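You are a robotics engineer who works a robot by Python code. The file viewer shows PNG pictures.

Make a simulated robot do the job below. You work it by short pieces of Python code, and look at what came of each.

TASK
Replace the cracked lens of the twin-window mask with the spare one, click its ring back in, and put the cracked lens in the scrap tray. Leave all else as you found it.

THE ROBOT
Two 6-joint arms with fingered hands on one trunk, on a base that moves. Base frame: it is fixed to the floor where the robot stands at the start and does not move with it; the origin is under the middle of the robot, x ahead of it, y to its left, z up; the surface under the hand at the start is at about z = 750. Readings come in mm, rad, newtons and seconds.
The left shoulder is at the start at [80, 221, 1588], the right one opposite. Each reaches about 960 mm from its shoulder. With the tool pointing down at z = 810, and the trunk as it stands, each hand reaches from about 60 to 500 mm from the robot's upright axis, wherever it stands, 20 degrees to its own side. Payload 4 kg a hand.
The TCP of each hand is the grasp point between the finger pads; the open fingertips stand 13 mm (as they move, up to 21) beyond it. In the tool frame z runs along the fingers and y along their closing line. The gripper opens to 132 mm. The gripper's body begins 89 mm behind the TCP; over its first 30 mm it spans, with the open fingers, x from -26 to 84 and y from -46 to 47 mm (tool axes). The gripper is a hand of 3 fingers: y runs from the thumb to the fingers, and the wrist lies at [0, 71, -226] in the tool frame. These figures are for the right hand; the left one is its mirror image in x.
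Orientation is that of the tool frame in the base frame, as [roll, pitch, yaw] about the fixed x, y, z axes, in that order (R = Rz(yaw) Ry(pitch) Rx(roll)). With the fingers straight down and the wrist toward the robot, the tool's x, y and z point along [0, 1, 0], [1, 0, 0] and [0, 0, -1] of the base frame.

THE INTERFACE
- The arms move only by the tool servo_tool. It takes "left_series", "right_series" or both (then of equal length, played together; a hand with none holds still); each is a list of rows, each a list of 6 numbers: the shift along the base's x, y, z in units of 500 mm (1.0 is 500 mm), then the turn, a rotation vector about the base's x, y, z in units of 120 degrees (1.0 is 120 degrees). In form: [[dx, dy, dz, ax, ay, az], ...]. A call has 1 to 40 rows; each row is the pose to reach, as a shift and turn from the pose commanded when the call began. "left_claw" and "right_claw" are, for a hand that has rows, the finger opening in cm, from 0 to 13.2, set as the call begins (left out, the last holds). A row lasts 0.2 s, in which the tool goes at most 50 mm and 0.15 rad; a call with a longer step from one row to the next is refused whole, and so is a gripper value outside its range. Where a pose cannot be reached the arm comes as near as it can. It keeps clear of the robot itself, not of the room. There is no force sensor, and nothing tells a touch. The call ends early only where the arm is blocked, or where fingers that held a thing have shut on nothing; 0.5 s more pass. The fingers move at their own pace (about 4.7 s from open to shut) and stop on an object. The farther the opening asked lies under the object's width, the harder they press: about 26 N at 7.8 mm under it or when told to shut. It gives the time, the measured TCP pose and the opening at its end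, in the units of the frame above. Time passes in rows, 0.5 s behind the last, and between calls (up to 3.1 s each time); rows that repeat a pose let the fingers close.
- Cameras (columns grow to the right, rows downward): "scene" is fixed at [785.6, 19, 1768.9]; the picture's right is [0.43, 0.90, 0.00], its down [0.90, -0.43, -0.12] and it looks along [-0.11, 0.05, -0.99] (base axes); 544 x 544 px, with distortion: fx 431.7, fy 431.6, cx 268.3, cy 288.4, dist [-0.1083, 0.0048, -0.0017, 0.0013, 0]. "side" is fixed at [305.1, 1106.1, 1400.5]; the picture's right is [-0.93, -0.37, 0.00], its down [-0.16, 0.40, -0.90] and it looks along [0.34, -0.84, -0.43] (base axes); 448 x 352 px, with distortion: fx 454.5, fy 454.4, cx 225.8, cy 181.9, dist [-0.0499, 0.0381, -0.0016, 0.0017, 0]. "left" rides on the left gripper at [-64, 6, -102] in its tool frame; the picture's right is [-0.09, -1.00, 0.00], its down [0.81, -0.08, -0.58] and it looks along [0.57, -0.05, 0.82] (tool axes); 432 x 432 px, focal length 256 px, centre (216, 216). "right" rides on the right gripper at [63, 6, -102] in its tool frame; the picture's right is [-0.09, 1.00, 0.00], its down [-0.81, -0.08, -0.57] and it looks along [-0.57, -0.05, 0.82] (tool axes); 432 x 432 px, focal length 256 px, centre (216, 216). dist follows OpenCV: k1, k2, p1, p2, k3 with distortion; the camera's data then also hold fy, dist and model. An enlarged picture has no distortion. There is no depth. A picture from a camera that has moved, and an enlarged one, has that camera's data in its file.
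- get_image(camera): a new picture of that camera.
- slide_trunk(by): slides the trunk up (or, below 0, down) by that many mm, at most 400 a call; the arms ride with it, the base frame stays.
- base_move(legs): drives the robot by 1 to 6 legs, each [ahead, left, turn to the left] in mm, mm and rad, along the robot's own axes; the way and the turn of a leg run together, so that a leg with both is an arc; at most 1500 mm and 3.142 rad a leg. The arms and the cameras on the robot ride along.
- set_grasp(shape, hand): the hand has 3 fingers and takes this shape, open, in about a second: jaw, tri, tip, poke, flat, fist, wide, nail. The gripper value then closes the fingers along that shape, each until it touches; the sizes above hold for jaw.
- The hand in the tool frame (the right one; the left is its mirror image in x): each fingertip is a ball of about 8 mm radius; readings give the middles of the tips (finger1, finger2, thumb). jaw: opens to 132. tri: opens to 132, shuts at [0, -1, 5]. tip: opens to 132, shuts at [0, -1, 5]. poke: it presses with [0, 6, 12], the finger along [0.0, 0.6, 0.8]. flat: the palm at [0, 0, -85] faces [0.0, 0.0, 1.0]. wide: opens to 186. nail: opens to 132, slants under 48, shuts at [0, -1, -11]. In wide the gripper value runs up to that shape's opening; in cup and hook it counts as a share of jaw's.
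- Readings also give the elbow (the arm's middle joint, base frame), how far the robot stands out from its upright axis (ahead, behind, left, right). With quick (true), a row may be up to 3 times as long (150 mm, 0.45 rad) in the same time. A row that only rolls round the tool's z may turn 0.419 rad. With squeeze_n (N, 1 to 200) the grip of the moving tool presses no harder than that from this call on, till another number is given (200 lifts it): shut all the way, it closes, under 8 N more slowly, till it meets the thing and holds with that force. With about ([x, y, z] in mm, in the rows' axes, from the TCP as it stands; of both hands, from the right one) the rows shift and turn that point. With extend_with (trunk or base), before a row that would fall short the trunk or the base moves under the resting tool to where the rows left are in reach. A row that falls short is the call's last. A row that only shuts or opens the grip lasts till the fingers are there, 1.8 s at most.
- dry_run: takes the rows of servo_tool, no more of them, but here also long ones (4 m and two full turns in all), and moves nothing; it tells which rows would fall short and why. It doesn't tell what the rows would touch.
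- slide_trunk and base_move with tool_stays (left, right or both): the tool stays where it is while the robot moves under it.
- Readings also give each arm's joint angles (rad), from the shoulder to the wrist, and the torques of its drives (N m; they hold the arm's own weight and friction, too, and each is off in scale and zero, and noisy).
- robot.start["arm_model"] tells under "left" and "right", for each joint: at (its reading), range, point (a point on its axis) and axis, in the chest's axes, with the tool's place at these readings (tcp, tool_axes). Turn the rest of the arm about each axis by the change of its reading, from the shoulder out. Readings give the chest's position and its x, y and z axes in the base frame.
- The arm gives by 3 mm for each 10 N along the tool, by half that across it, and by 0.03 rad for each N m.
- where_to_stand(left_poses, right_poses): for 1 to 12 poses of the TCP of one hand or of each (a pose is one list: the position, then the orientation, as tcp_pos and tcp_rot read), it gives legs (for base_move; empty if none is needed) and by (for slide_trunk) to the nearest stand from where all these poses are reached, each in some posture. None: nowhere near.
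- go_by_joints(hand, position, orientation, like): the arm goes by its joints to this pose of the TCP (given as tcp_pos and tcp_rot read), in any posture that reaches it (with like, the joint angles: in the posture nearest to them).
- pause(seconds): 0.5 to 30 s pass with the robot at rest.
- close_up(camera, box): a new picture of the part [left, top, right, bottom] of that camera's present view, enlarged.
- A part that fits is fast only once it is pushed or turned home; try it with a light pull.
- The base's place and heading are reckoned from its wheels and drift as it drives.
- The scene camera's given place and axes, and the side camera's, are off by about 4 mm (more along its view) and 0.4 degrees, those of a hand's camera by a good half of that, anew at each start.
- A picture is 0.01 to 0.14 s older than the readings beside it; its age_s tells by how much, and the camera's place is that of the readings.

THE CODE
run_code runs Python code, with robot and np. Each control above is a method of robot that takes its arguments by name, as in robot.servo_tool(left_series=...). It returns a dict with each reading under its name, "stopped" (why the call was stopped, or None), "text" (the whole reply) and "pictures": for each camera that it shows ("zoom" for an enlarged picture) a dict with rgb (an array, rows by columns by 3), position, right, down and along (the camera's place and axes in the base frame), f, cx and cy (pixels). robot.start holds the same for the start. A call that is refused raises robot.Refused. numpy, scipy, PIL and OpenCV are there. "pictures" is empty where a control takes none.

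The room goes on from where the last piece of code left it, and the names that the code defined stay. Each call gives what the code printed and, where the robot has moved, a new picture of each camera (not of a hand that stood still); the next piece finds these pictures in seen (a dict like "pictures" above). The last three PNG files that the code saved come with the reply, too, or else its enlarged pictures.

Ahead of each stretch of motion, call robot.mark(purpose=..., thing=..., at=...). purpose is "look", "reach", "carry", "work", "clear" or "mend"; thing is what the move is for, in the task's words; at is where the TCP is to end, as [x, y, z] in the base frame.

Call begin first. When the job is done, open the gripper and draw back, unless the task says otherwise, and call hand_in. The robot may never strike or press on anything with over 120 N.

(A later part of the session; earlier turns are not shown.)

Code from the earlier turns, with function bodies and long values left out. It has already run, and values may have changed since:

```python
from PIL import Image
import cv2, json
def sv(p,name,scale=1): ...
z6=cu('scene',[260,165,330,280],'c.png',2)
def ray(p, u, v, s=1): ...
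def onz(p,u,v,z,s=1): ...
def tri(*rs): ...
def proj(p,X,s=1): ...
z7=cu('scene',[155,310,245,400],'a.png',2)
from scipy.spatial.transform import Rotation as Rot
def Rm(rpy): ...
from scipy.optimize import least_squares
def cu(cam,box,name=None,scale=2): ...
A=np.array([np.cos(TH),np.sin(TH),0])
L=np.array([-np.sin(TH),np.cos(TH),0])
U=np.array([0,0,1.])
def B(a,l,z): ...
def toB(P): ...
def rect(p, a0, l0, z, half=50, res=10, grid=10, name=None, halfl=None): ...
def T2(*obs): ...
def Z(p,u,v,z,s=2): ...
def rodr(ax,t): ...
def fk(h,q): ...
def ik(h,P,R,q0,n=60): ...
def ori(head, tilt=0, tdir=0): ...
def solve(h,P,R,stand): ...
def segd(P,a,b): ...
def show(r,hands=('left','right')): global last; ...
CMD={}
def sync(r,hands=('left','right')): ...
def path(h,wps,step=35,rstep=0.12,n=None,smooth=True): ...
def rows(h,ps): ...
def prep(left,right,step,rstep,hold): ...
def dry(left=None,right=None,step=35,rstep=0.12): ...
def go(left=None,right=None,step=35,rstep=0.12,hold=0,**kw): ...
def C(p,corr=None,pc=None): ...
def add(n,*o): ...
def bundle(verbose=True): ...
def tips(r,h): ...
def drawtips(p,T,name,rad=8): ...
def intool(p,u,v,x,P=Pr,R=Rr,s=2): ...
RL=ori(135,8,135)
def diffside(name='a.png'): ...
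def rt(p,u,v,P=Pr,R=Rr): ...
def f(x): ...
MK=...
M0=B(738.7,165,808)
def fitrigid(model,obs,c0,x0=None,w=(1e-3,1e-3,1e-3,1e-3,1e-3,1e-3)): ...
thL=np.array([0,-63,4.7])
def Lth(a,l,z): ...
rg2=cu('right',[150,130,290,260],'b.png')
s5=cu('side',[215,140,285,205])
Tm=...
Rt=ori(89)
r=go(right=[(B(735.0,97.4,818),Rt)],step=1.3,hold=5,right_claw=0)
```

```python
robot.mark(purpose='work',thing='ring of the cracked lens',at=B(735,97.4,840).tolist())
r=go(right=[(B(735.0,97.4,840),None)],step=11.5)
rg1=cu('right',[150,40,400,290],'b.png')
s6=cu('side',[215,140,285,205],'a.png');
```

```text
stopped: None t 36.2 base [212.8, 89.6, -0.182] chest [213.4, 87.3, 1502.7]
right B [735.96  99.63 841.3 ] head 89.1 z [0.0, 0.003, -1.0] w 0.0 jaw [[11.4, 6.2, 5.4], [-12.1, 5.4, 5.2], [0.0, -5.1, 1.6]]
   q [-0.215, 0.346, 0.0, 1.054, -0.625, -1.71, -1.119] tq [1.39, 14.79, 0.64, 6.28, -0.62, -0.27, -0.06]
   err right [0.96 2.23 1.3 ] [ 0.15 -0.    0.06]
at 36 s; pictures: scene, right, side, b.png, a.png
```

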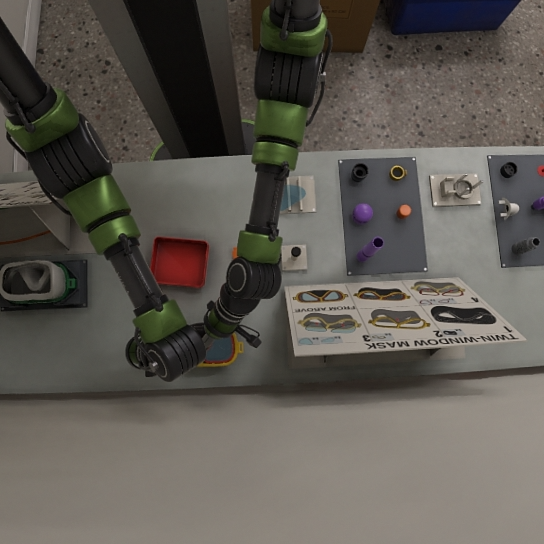

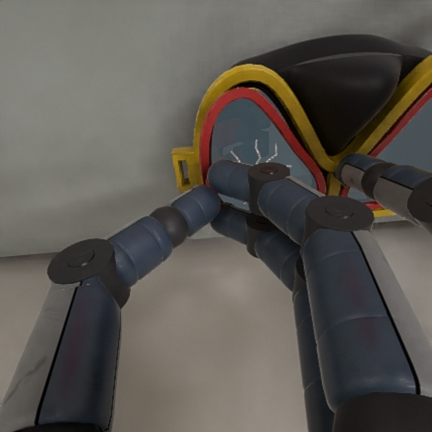

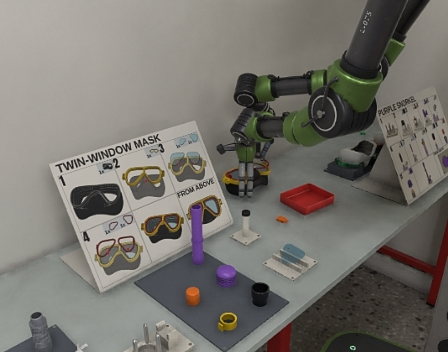

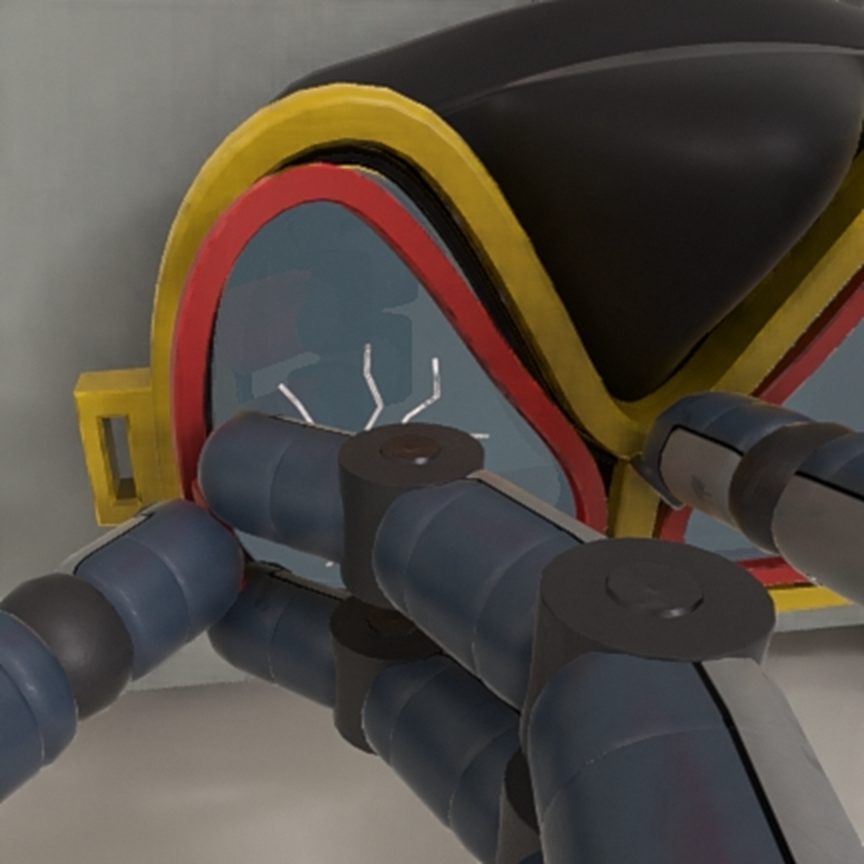

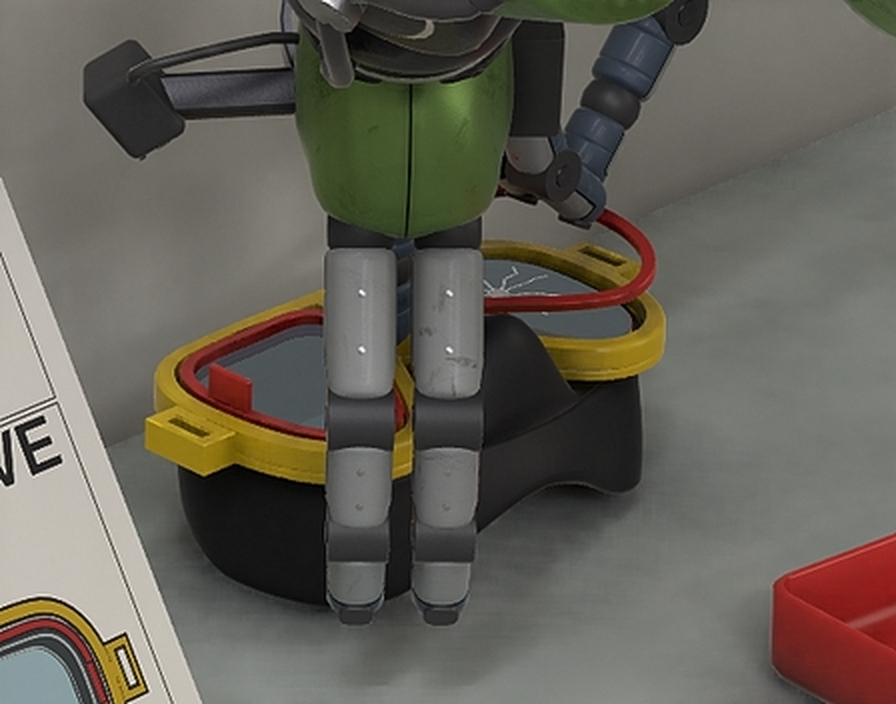

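```python
from scipy import ndimage as ndi
def redmask(im):
    im=np.asarray(im).astype(float);return (im[...,0]>1.8*im[...,1])&(im[...,0]>1.8*im[...,2])&(im[...,0]>60)
def yelmask(im):
    im=np.asarray(im).astype(float);return (im[...,1]>1.7*im[...,2])&(im[...,1]>0.65*im[...,0])&(im[...,0]>70)
def conts(mask,a0,l0,half,res,halfl=None,minlen=200):
    halfl=halfl or half
    cs,_=cv2.findContours(mask.astype(np.uint8),cv2.RETR_LIST,cv2.CHAIN_APPROX_NONE);out=[]
    for c in cs:
        if len(c)<minlen: continue
        c=c[:,0,:].astype(float);out.append(np.c_[a0+half-(c[:,1]+.5)/res,l0+halfl-(c[:,0]+.5)/res])
    return sorted(out,key=lambda c:-cv2.contourArea(c.astype(np.float32)))
def resamp(c,n=120,sm=6):
    c=ndi.gaussian_filter1d(c,sm,axis=0,mode='wrap');c=np.r_[c,c[:1]];s=np.r_[0,np.cumsum(np.linalg.norm(np.diff(c,axis=0),axis=1))]
    t=np.linspace(0,s[-1],n,endpoint=False);return np.c_[np.interp(t,s,c[:,0]),np.interp(t,s,c[:,1])]
def centroid(c):
    m=cv2.moments(c.astype(np.float32));return np.array([m['m10'],m['m01']])/m['m00']
raw,_=rect(z7,733,125,808.5,50,10)
cs=conts(redmask(raw),733,125,50,10)
RO,RI=resamp(cs[0]),resamp(cs[1]); print(RO.min(0),RO.max(0),RI.min(0),RI.max(0),centroid(RO),centroid(RI))
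def offs(c,d):
    t=np.roll(c,-1,0)-np.roll(c,1,0);t/=np.linalg.norm(t,axis=1)[:,None];n=np.c_[t[:,1],-t[:,0]]
    if np.mean(np.sum(n*(c-c.mean(0)),1))<0:n=-n
    return c+d*n
RC=offs(RI,2.15)
def P3(c,z): return np.outer(c[:,0],A)+np.outer(c[:,1],L)+z*U
RING=P3(RC,807.2)
def TT(x,P,c0): return Rot.from_rotvec(B(*np.radians(x[3:]))).apply(P-c0)+c0+B(*x[:3])
def overlay(p,curves,name,cols=((0,255,0),(0,255,255),(255,0,255))):
    im=cv2.resize(np.asarray(p['rgb']).astype(np.uint8),None,fx=2,fy=2,interpolation=cv2.INTER_CUBIC)
    for c,col in zip(curves,cols):
        for uv in proj(C(p),c,2): cv2.circle(im,(int(round(uv[0])),int(round(uv[1]))),1,col,-1)
    Image.fromarray(im).save(name)
from scipy.spatial import cKDTree
def dense(P,k=6):
    Q=np.roll(P,-1,0);return np.concatenate([P+(Q-P)*i/k for i in range(k)])
def fitcurve(model,obs,c0,x0,w=1e-3):
    D=dense(model)
    rs=[ray(C(p),u,v,2) for p,pts in obs for u,v in pts]
    def f(x):
        X=TT(x,D,c0);return np.r_[[np.linalg.norm(np.cross(X-o,d),axis=1).min() for o,d in rs],w*(x-np.array(x0))]
    s=least_squares(f,x0,diff_step=None);print(s.x,s.fun[:-6]);return s.x
TAB0=B(738.9,94.6,815)
xr=fitcurve(RING,[(rg1,[(190,420),(193,320),(225,235),(315,182),(400,215),(480,320),(560,425),(593,510)]),(s6,[(620,221),(647,260),(625,293),(560,302),(500,305),(503,192)])],TAB0,[-4,4,20,-20,0,0])
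X=toB(TT(xr,RING,TAB0));print(X[X[:,2].argmin()],X[X[:,2].argmax()])
overlay(rg1,[TT(xr,RING,TAB0)],'a.png');overlay(s6,[TT(xr,RING,TAB0)],'b.png')
```

```text
[695.62  90.38] [772.5  160.15] [700.35  95.68] [767.95 155.75] [738.97 121.82] [739.06 121.87]
[ -5.08   4.95  21.14 -17.99  -2.57   4.98] [0.21 0.15 0.1  0.94 0.43 0.23 0.11 0.25 1.01 0.3  0.66 0.12 0.1  0.42]
[746.93 158.66 809.66] [742.17  97.13 829.22]
at 36 s; pictures: a.png, b.png
```

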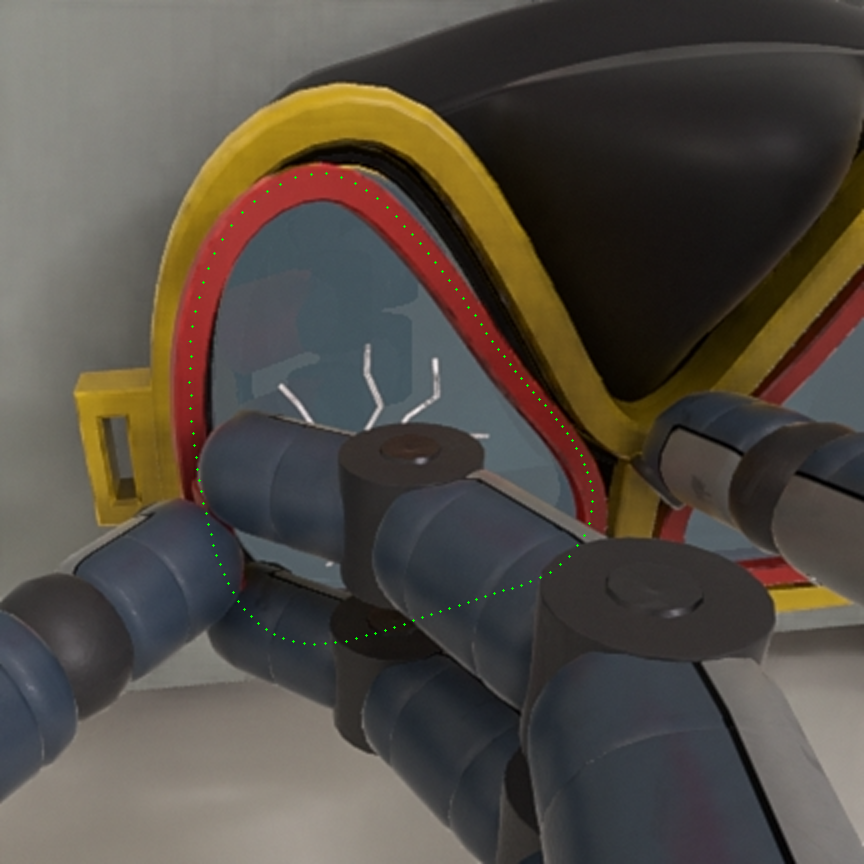

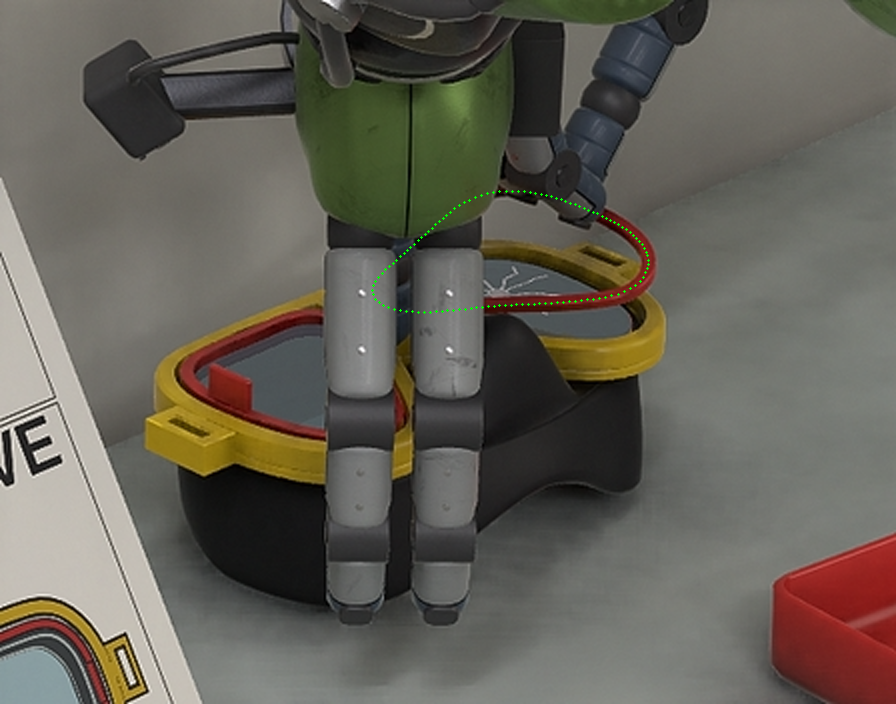

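```python
Rlev=Rot.from_rotvec(B(*np.radians([17,2,-2]))).as_matrix()@Rt
robot.mark(purpose='carry',thing='ring of the cracked lens',at=B(735,-20,764).tolist())
r=go(left=[Lth(739.5,172.5,815),Lth(738,175,832),Lth(715,200,880)],right=[(B(735,90,852),Rlev)],step=12,rstep=0.06)
rg3=cu('right',[150,40,400,290],'b.png')
s7=cu('side',[215,130,295,205],'a.png');
```

```text
stopped: None t 39.2 base [212.8, 89.6, -0.182] chest [214.6, 86.4, 1501.1]
left B [671.77 243.5  876.3 ] head 134.9 z [0.097, -0.097, -0.991] w 111.6 jaw [[-12.4, 62.8, 4.5], [12.0, 62.8, 4.8], [0.2, -64.6, 3.9]]
   q [-0.408, 0.087, 0.0, 1.475, 0.557, -0.897, 2.349] tq [0.72, 10.51, 0.53, 7.15, 0.3, 0.31, 0.01]
right B [735.85  91.34 851.7 ] head 86.6 z [-0.026, 0.291, -0.956] w 0.0 jaw [[11.4, 6.2, 5.4], [-12.1, 5.4, 5.2], [0.0, -5.1, 1.6]]
   q [-0.061, 0.271, 0.0, 1.234, -0.37, -1.669, -1.267] tq [0.9, 13.37, 0.65, 7.01, -0.42, -0.32, -0.14]
   err left [ 1.34 -1.08  0.41] [ 0.08  0.08 -0.09]
   err right [ 0.85  1.34 -0.3 ] [-0.12 -0.14 -0.08]
at 39 s; pictures: scene, right, left, side, b.png, a.png
```

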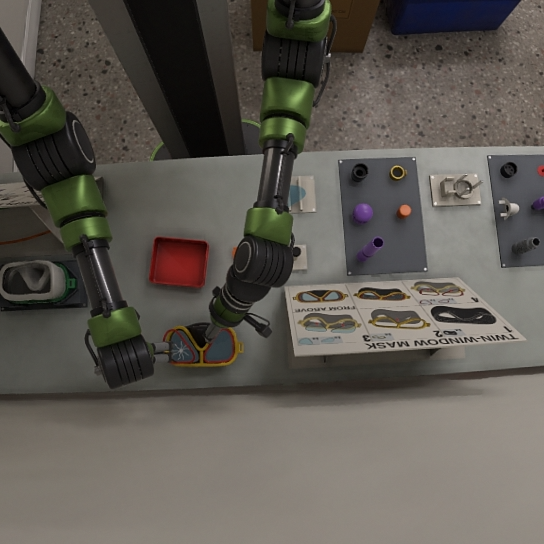

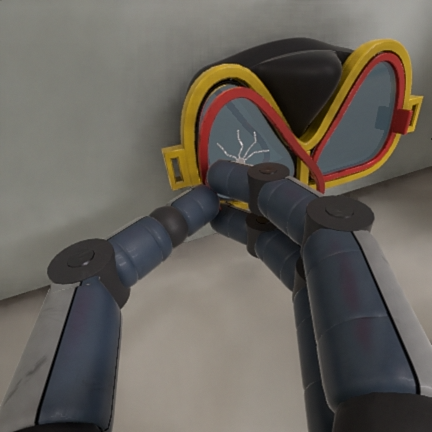

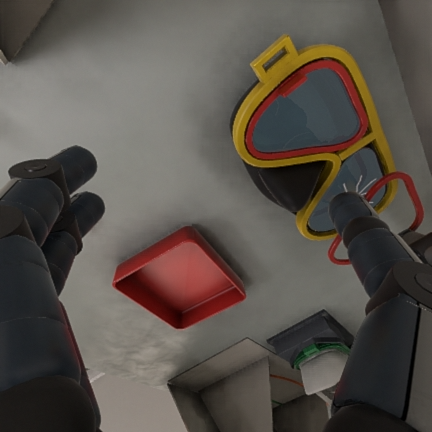

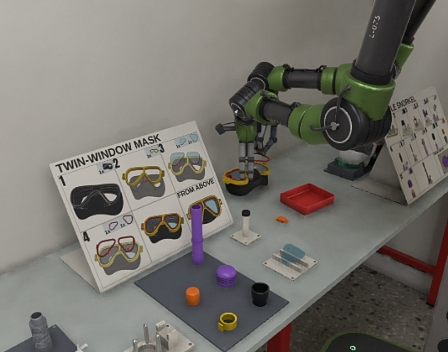

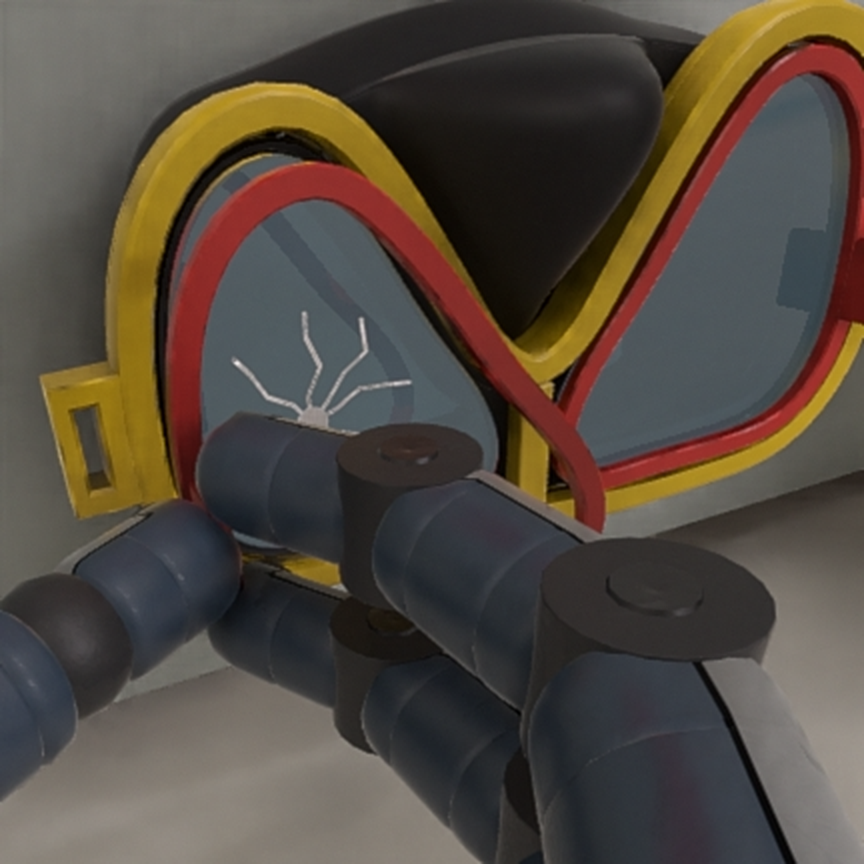

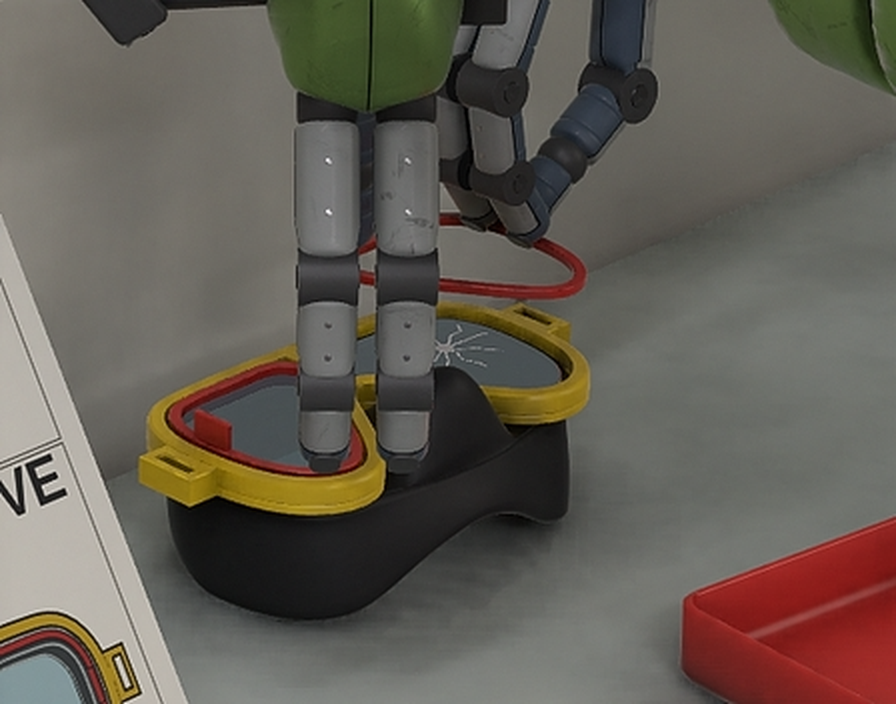

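```python
STAND=(162,165,12.2,1502)
Rp=ori(175,15,180)
for P,R in [(B(470,380,880),ori(150,12,160)),(B(330,620,875),Rp)]: print(solve('left',P,R,STAND))
print(solve('right',B(735,-22,766),Rlev,STAND))
wl=[(B(470,380,880),ori(150,12,160)),(B(330,620,875),Rp)]
wr=[(B(735,15,848),None),(B(735,-15,825),None),(B(735,-22,785),None),(B(735,-22,772),None),(B(735,-22,768),None),(B(735,-22,766),None)]
t=dry(wl,wr)
```

```text
(array([-0.03, -0.54,  2.  ,  0.73, -0.83,  2.09]), np.float64(0.56), [[36.0, 369.0, 1161.0], [366.0, 431.0, 1086.0]])
(array([ 1.32, -0.4 ,  1.88,  0.96, -1.55,  1.46]), np.float64(0.46), [[191.0, 289.0, 1142.0], [204.0, 626.0, 1075.0]])
(array([ 0.19,  0.31,  0.9 , -0.41, -1.31, -1.38]), np.float64(0.7), [[439.0, -29.0, 1157.0], [746.0, -21.0, 1002.0]])
left hand would fall short: row 9, 10, 11, 12, 13, 14, 15 (row 9: the arm would meet the robot's body; short by 28.0 mm and 0.035 rad; another posture of the arm reaches the last pose; with extend_with the robot looks for a place from which the rows are in reach)
left fingertips at the last pose, as now bent (base frame): [[496.0, 483.0, 854.0], [485.0, 462.0, 853.0], [599.0, 415.0, 887.0]]
right fingertips at the last pose, as now bent (base frame): [[662.0, -292.0, 764.0], [683.0, -303.0, 762.0], [668.0, -308.0, 763.0]]
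at 39 s; pictures: scene, side
```

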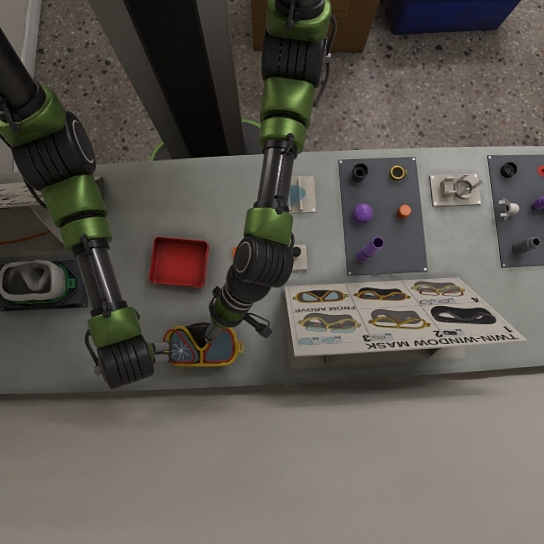

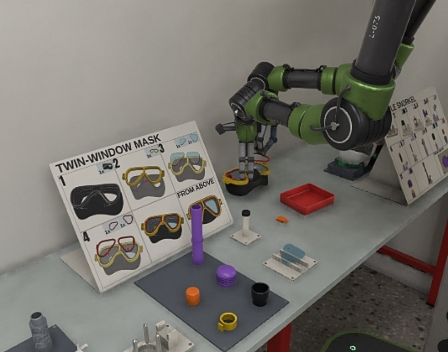

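```python
Rp=ori(185,18,215)
wl=[(B(580,400,925),ori(150,12,165)),(B(500,630,950),ori(172,16,200)),(B(380,790,915),Rp)]
for P,R in wl: print(solve('left',P,R,STAND))
t=dry(wl,wr,step=42)
if t.startswith('every row'):
    robot.mark(purpose='carry',thing='ring of the cracked lens',at=B(735,-22,766).tolist())
    # right path with slow last rows
    pl=path('left',wl,42,0.12); n=len(pl)
    pr_=path('right',wr[:3],n=n-3)+[(w[0],Rlev) for w in wr[3:]]
    r=robot.servo_tool(left_series=rows('left',pl),right_series=rows('right',pr_)); CMD['left']=pl[-1];CMD['right']=pr_[-1]; show(r)
    rg4=cu('right',[150,40,400,290],'b.png')
    s8=cu('side',[215,130,310,205],'a.png');
    m1=cu('scene',[155,305,245,395],'c.png')
```

```text
(array([-0.04, -0.26,  1.94,  0.6 , -0.99,  2.27]), np.float64(0.62), [[136.0, 389.0, 1130.0], [475.0, 447.0, 1131.0]])
(array([ 0.68, -0.26,  2.  ,  0.78, -1.17,  1.96]), np.float64(0.57), [[157.0, 352.0, 1130.0], [374.0, 619.0, 1150.0]])
(array([ 1.19, -0.08,  1.72,  0.93, -1.29,  1.66]), np.float64(0.68), [[196.0, 407.0, 1125.0], [255.0, 745.0, 1111.0]])
every row is in reach
left fingertips at the last pose, as now bent (base frame): [[603.0, 613.0, 895.0], [596.0, 590.0, 891.0], [715.0, 562.0, 928.0]]
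right fingertips at the last pose, as now bent (base frame): [[662.0, -292.0, 764.0], [683.0, -303.0, 762.0], [668.0, -308.0, 763.0]]
stopped: None t 43.1 base [212.8, 89.6, -0.182] chest [214.8, 87.2, 1503.4]
left B [379.12 790.22 915.7 ] head -176.2 z [0.256, 0.172, -0.951] w 111.6 jaw [[-12.4, 62.8, 4.5], [12.0, 62.8, 4.8], [0.2, -64.6, 3.9]]
   q [1.194, -0.07, 0.0, 1.714, 0.934, -1.302, 1.665] tq [0.43, 6.58, 0.57, 7.58, 0.57, 0.16, 0.0]
right B [735.62 -20.83 767.9 ] head 86.6 z [-0.026, 0.291, -0.956] w 0.2 jaw [[11.4, 6.2, 5.4], [-12.1, 5.4, 5.2], [0.0, -5.1, 1.6]]
   q [0.178, 0.311, 0.0, 0.911, -0.412, -1.318, -1.375] tq [1.42, 12.61, 0.61, 5.54, -0.43, -0.12, -0.06]
at 43 s; pictures: scene, right, left, side, b.png, a.png, c.png
```

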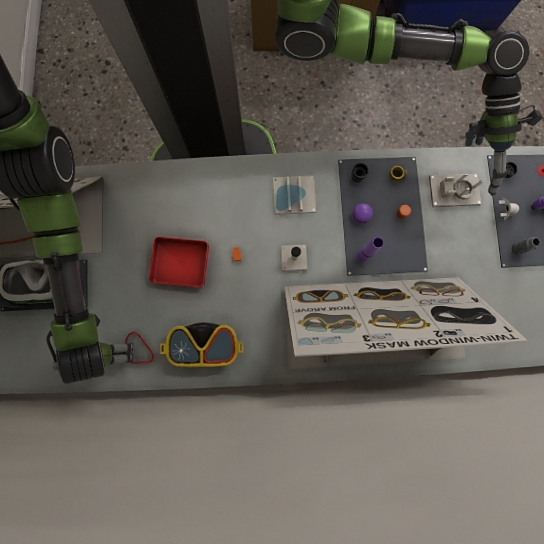

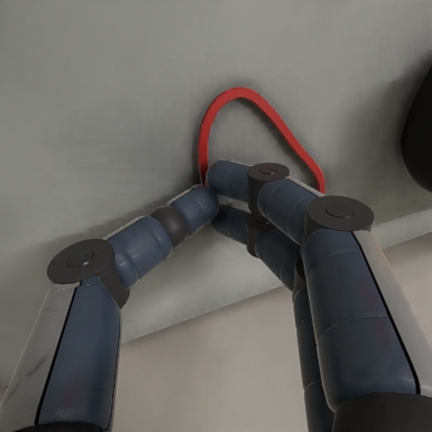

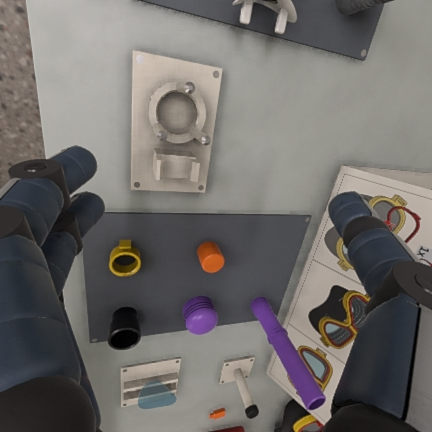

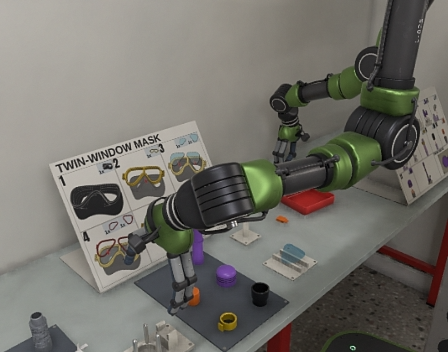

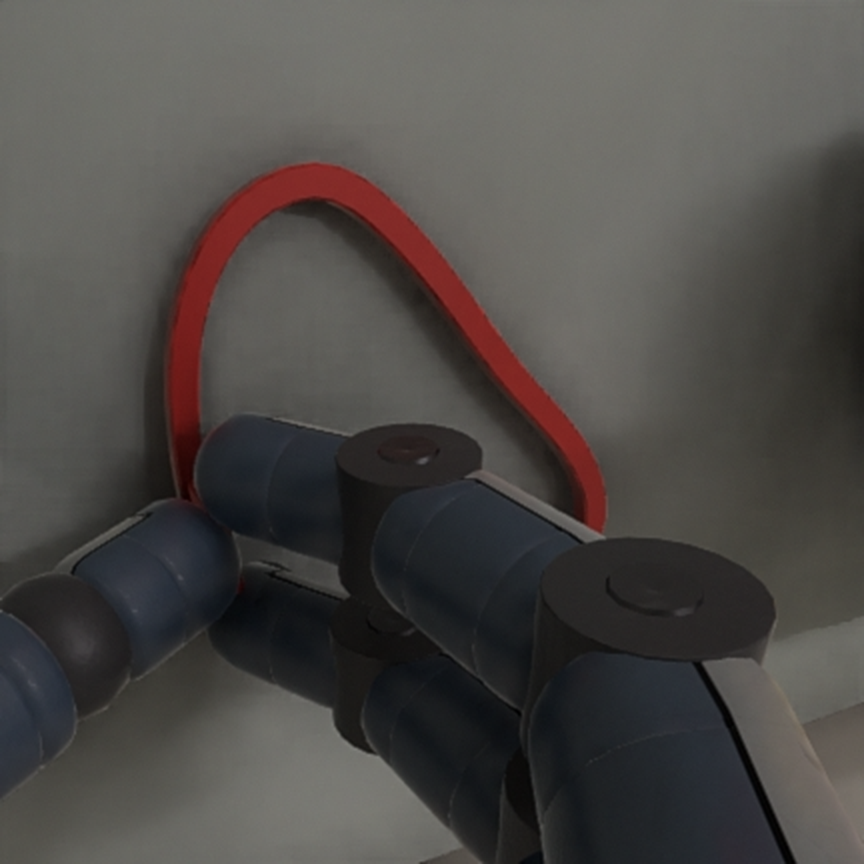

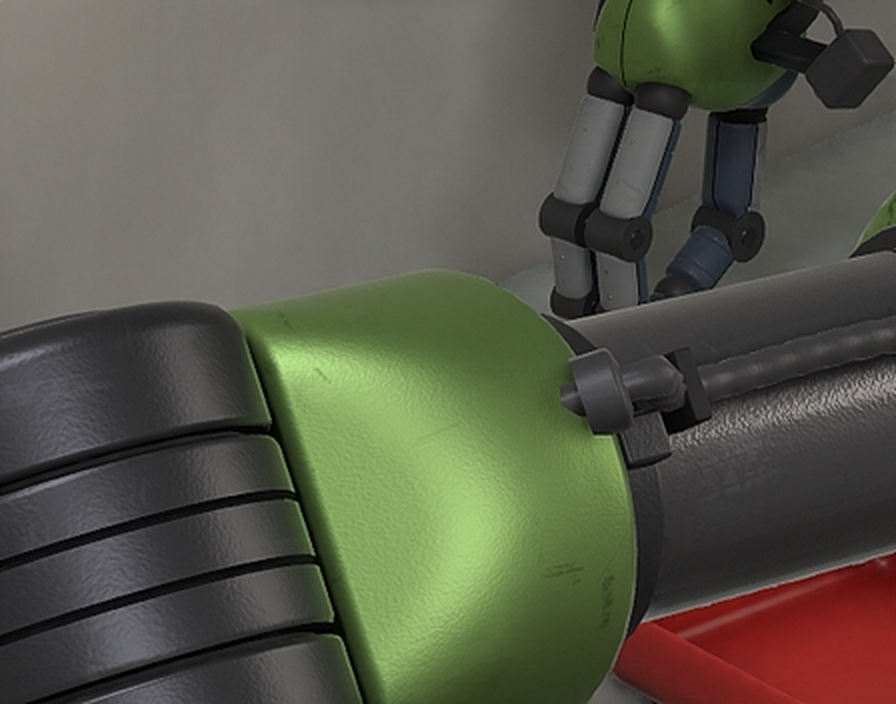

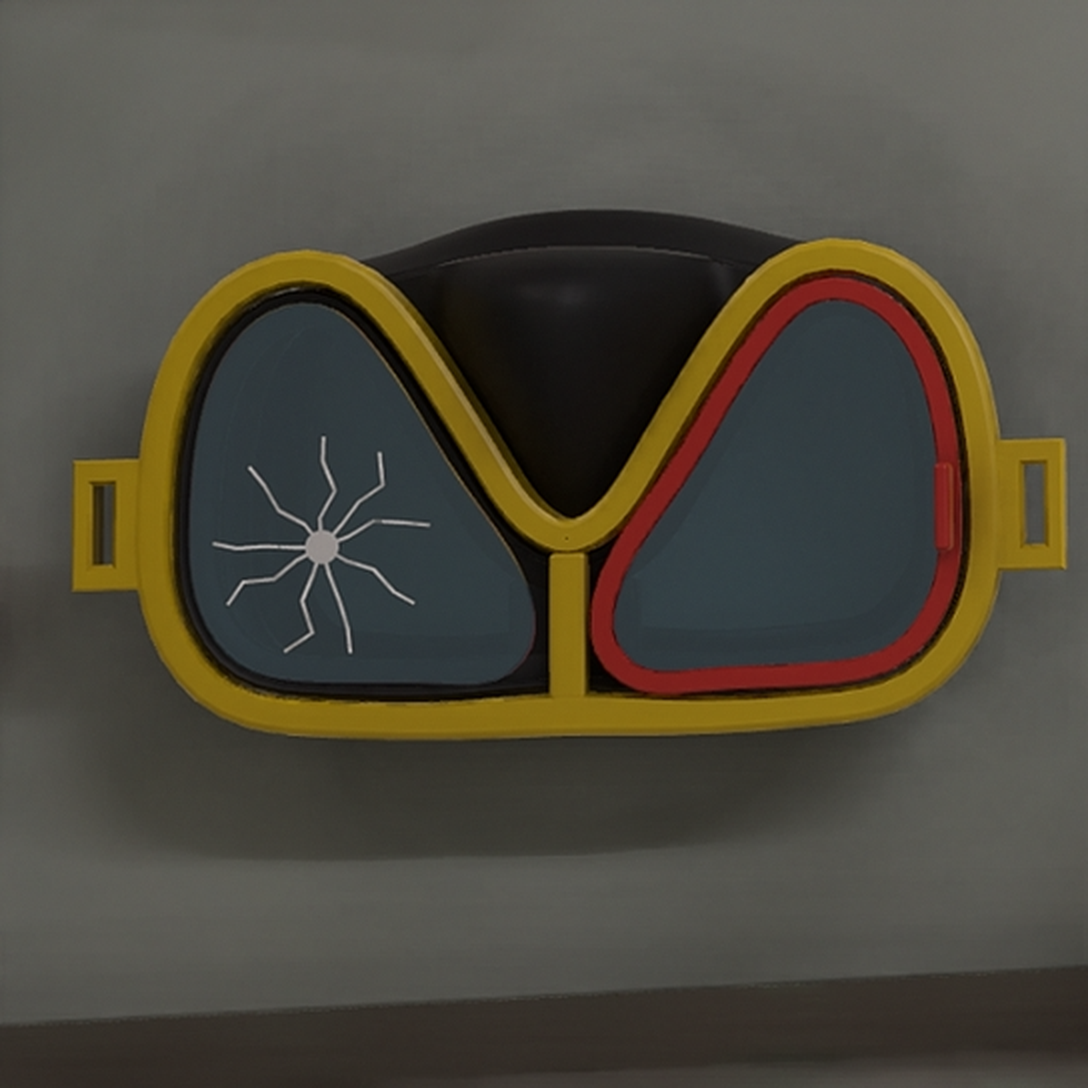

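```python
Tm=fitrigid(MK,[('bk3',m1,74,461),('bk4',m1,72,591),('bk1',m1,1064,439),('bk2',m1,1067,568),('br1',m1,549,553),('crack',m1,322,547),('c1',m1,324,437),('c4',m1,430,524),('c5',m1,213,543)],M0,w=np.array([1e-3,1e-3,10,10,10,1e-3]))
raw,_=rect(m1,731,128,806,55,10,10,'a.png')
FO=resamp(conts(ndi.binary_fill_holes(ndi.binary_closing(yelmask(rect(m1,731,168,806,55,10,halfl=100)[0]),iterations=2)),731,168,55,10,100)[0],600,3)
im=raw.astype(float);bl=(im[...,2]>im[...,0]+5)&(im[...,2]>42)
bl=ndi.binary_opening(ndi.binary_fill_holes(ndi.binary_closing(bl,iterations=3)),iterations=5)
LM=resamp(conts(bl,731,128,55,10)[0]);print('lens in mask',LM.min(0),LM.max(0),centroid(LM),cv2.contourArea(LM.astype(np.float32)))
raw2,_=rect(z6,388,388,769,45,10,10,'b.png')
im=raw2.astype(float);bl2=ndi.binary_opening(ndi.binary_fill_holes(ndi.binary_closing((im[...,2]>im[...,0]+1),iterations=3)),iterations=5)
LS=resamp(conts(bl2,388,388,45,10)[0]);print('spare',LS.min(0),LS.max(0),centroid(LS),cv2.contourArea(LS.astype(np.float32)))
def rot2(c,t,c0=(0,0)):
    t=np.radians(t);return (np.array(c)-c0)@np.array([[np.cos(t),np.sin(t)],[-np.sin(t),np.cos(t)]])+c0
def icp(model,pts,x0):
    c0=centroid(model);tr=cKDTree(dense(model,20))
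    f=lambda x: tr.query(rot2(pts-x[:2],-x[2])+c0)[0]
    s=least_squares(f,x0,loss='soft_l1',f_scale=.3);return s.x,np.median(s.fun)
print(icp(LS,LM,[*centroid(LM),88]))
overlay(m1,[P3(LM,806),P3(FO,806)],'c.png')
def vgrip(out,head,near,rf=8.2,rt=9.0):
    # finds lateral line so both fingers touch together; returns tcp (a,l), width between centres
    y=np.array([np.cos(np.radians(head)),np.sin(np.radians(head))]);x=np.array([-y[1],y[0]]);D=dense(out,5);X=D@x;Y=D@y;best=None
    def touch(x0,r,s):
        m=np.abs(X-x0)<r;return s*np.max(s*Y[m]+np.sqrt(r*r-(X[m]-x0)**2))
    for x0 in np.dot(near,x)+np.arange(-6,6,.1):
        a,b=touch(x0+11.9,rf,1),touch(x0-11.9,rf,1)
        if best is None or abs(a-b)<best[0]: best=(abs(a-b),x0,(a+b)/2,touch(x0,rt,-1))
    _,x0,yf,yt=best
    return x0*x+((yf+yt)/2+0.5)*y,yf-yt-17
for hd in (178.4,175,172): print(hd,vgrip(FO,hd,[688,117]),vgrip(LM,hd,[695,117]))
```

```text
shift [-4.99  3.13 -0.  ] rot [ 0.  -0.  -1.5] res [0.06 0.25 0.06 0.11 0.3  0.07 0.22 0.14 0.13]
lens in mask [693.01  97.22] [764.07 160.08] [733.31 125.18] 3149.518728059018
spare [357.27 350.87] [421.05 423.48] [385.79 382.64] 3265.9956885110587
(array([733.27, 125.27,  90.69]), np.float64(0.5344494282188265))
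178.4 (array([728.47, 118.17]), np.float64(87.26584378423024)) (array([729.32, 117.94]), np.float64(65.3523128683496))
175 (array([728.23, 116.99]), np.float64(86.9730545185945)) (array([729.12, 116.63]), np.float64(65.00866961849124))
172 (array([727.95, 116.03]), np.float64(86.86016896830336)) (array([728.79, 115.38]), np.float64(64.62677796971184))
at 43 s; pictures: a.png, b.png, c.png
```

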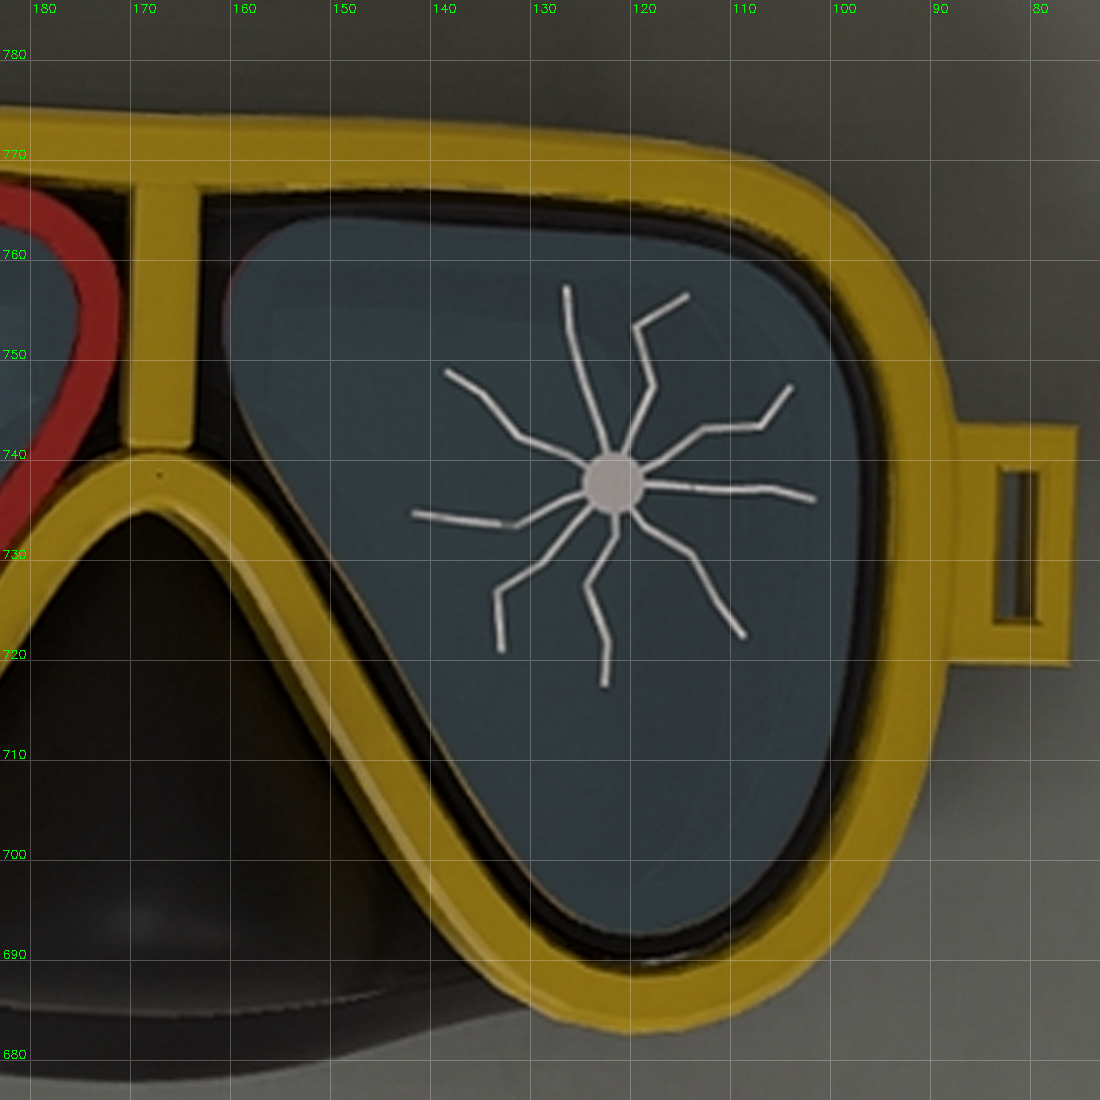

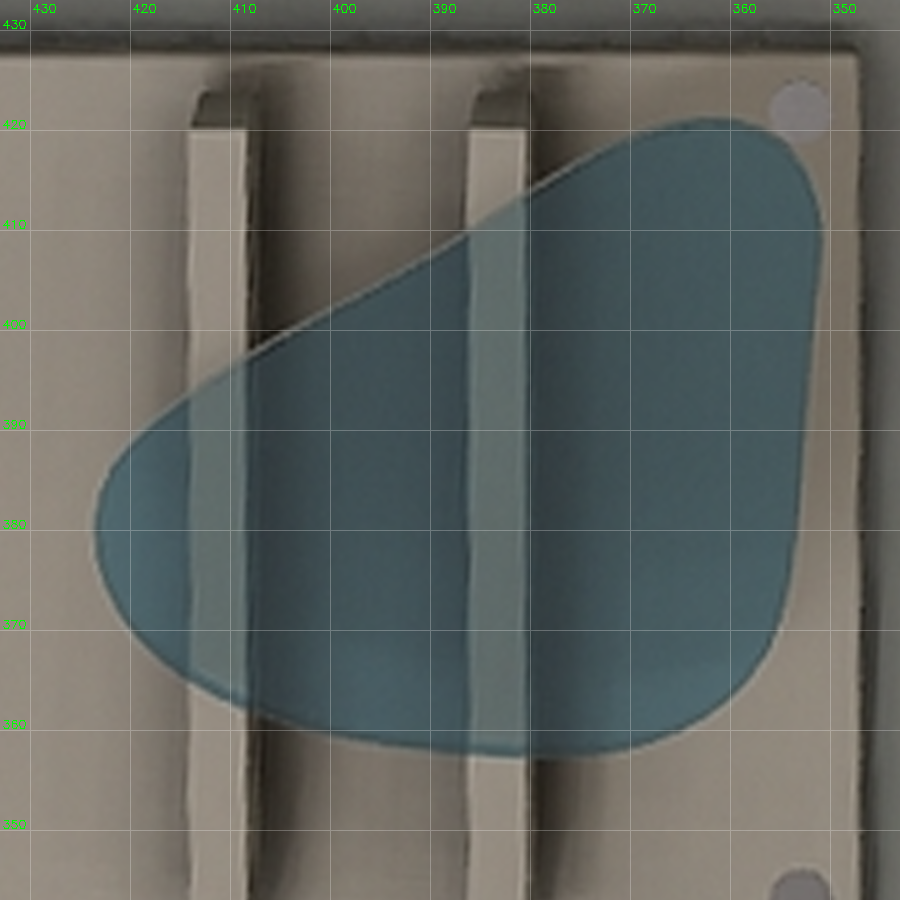

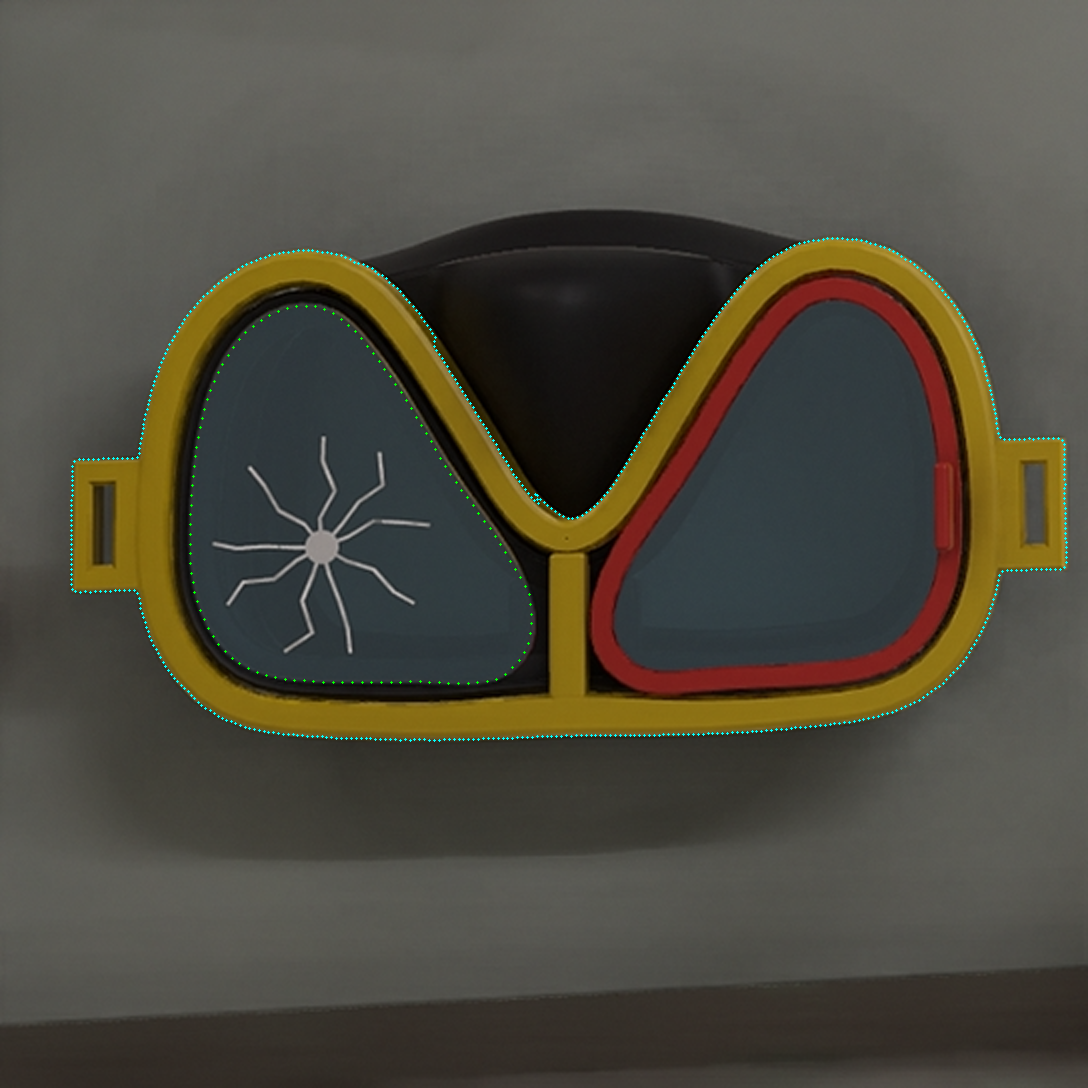

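```python
robot.mark(purpose='clear',thing='ring of the cracked lens',at=B(735,-22,770).tolist())
r=go(right=[(B(735,-21.5,767.5),None),(B(735,-21.5,768),None),(B(735,-21.5,769),None),(B(735,-21.5,770),None)],right_claw=1.2)
cu('right',[150,40,400,290],'a.png')
Rg=ori(175)
robot.mark(purpose='reach',thing='twin-window mask',at=B(728.2,117,805.7).tolist())
wr=[(B(735,-22,790),None),(B(733,10,850),ori(105,8,-90)),(B(729,95,860),ori(165)),(B(728.2,117,838),Rg)]
t=dry(right=wr,rstep=0.1)
if t.startswith('every row'):
    r=go(right=wr,rstep=0.1,right_claw=10.4)
    g1=cu('right',[60,20,380,300],'b.png')
    print(toB(tips(r,'right')))
```

```text
stopped: None t 44.4 base [212.8, 89.6, -0.182] chest [214.9, 87.2, 1503.4]
right B [734.62 -22.33 770.2 ] head 86.6 z [-0.026, 0.291, -0.956] w 12.1 jaw [[12.1, 13.4, 4.6], [-11.9, 12.6, 4.3], [0.4, -13.7, 2.8]]
   q [0.178, 0.302, 0.0, 0.934, -0.41, -1.332, -1.381] tq [1.07, 12.94, 0.42, 6.02, -0.41, -0.2, -0.12]
   err right [-0.38 -0.83  0.2 ] [-0.12 -0.14 -0.08]
every row is in reach
right fingertips at the last pose, as now bent (base frame): [[699.0, -177.0, 833.0], [711.0, -157.0, 833.0], [730.0, -180.0, 834.0]]
stopped: None t 49.1 base [212.8, 89.6, -0.182] chest [212.4, 87.8, 1501.8]
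right B [727.2  117.21 838.9 ] head 175.0 z [-0.001, 0.003, -1.0] w 104.6 jaw [[11.6, 58.6, 5.4], [-11.7, 60.2, 5.3], [0.2, -61.1, 4.5]]
   q [-0.194, 0.072, 0.0, 1.419, -0.394, -0.895, -2.494] tq [0.92, 9.91, 0.48, 6.97, -0.45, 0.27, -0.07]
   err right [-1.    0.21  0.9 ] [0.18 0.08 0.01]
[[667.8  110.76 833.56]
 [668.24 134.11 833.73]
 [788.04 111.71 834.3 ]]
at 49 s; pictures: scene, right, side, a.png, b.png
```

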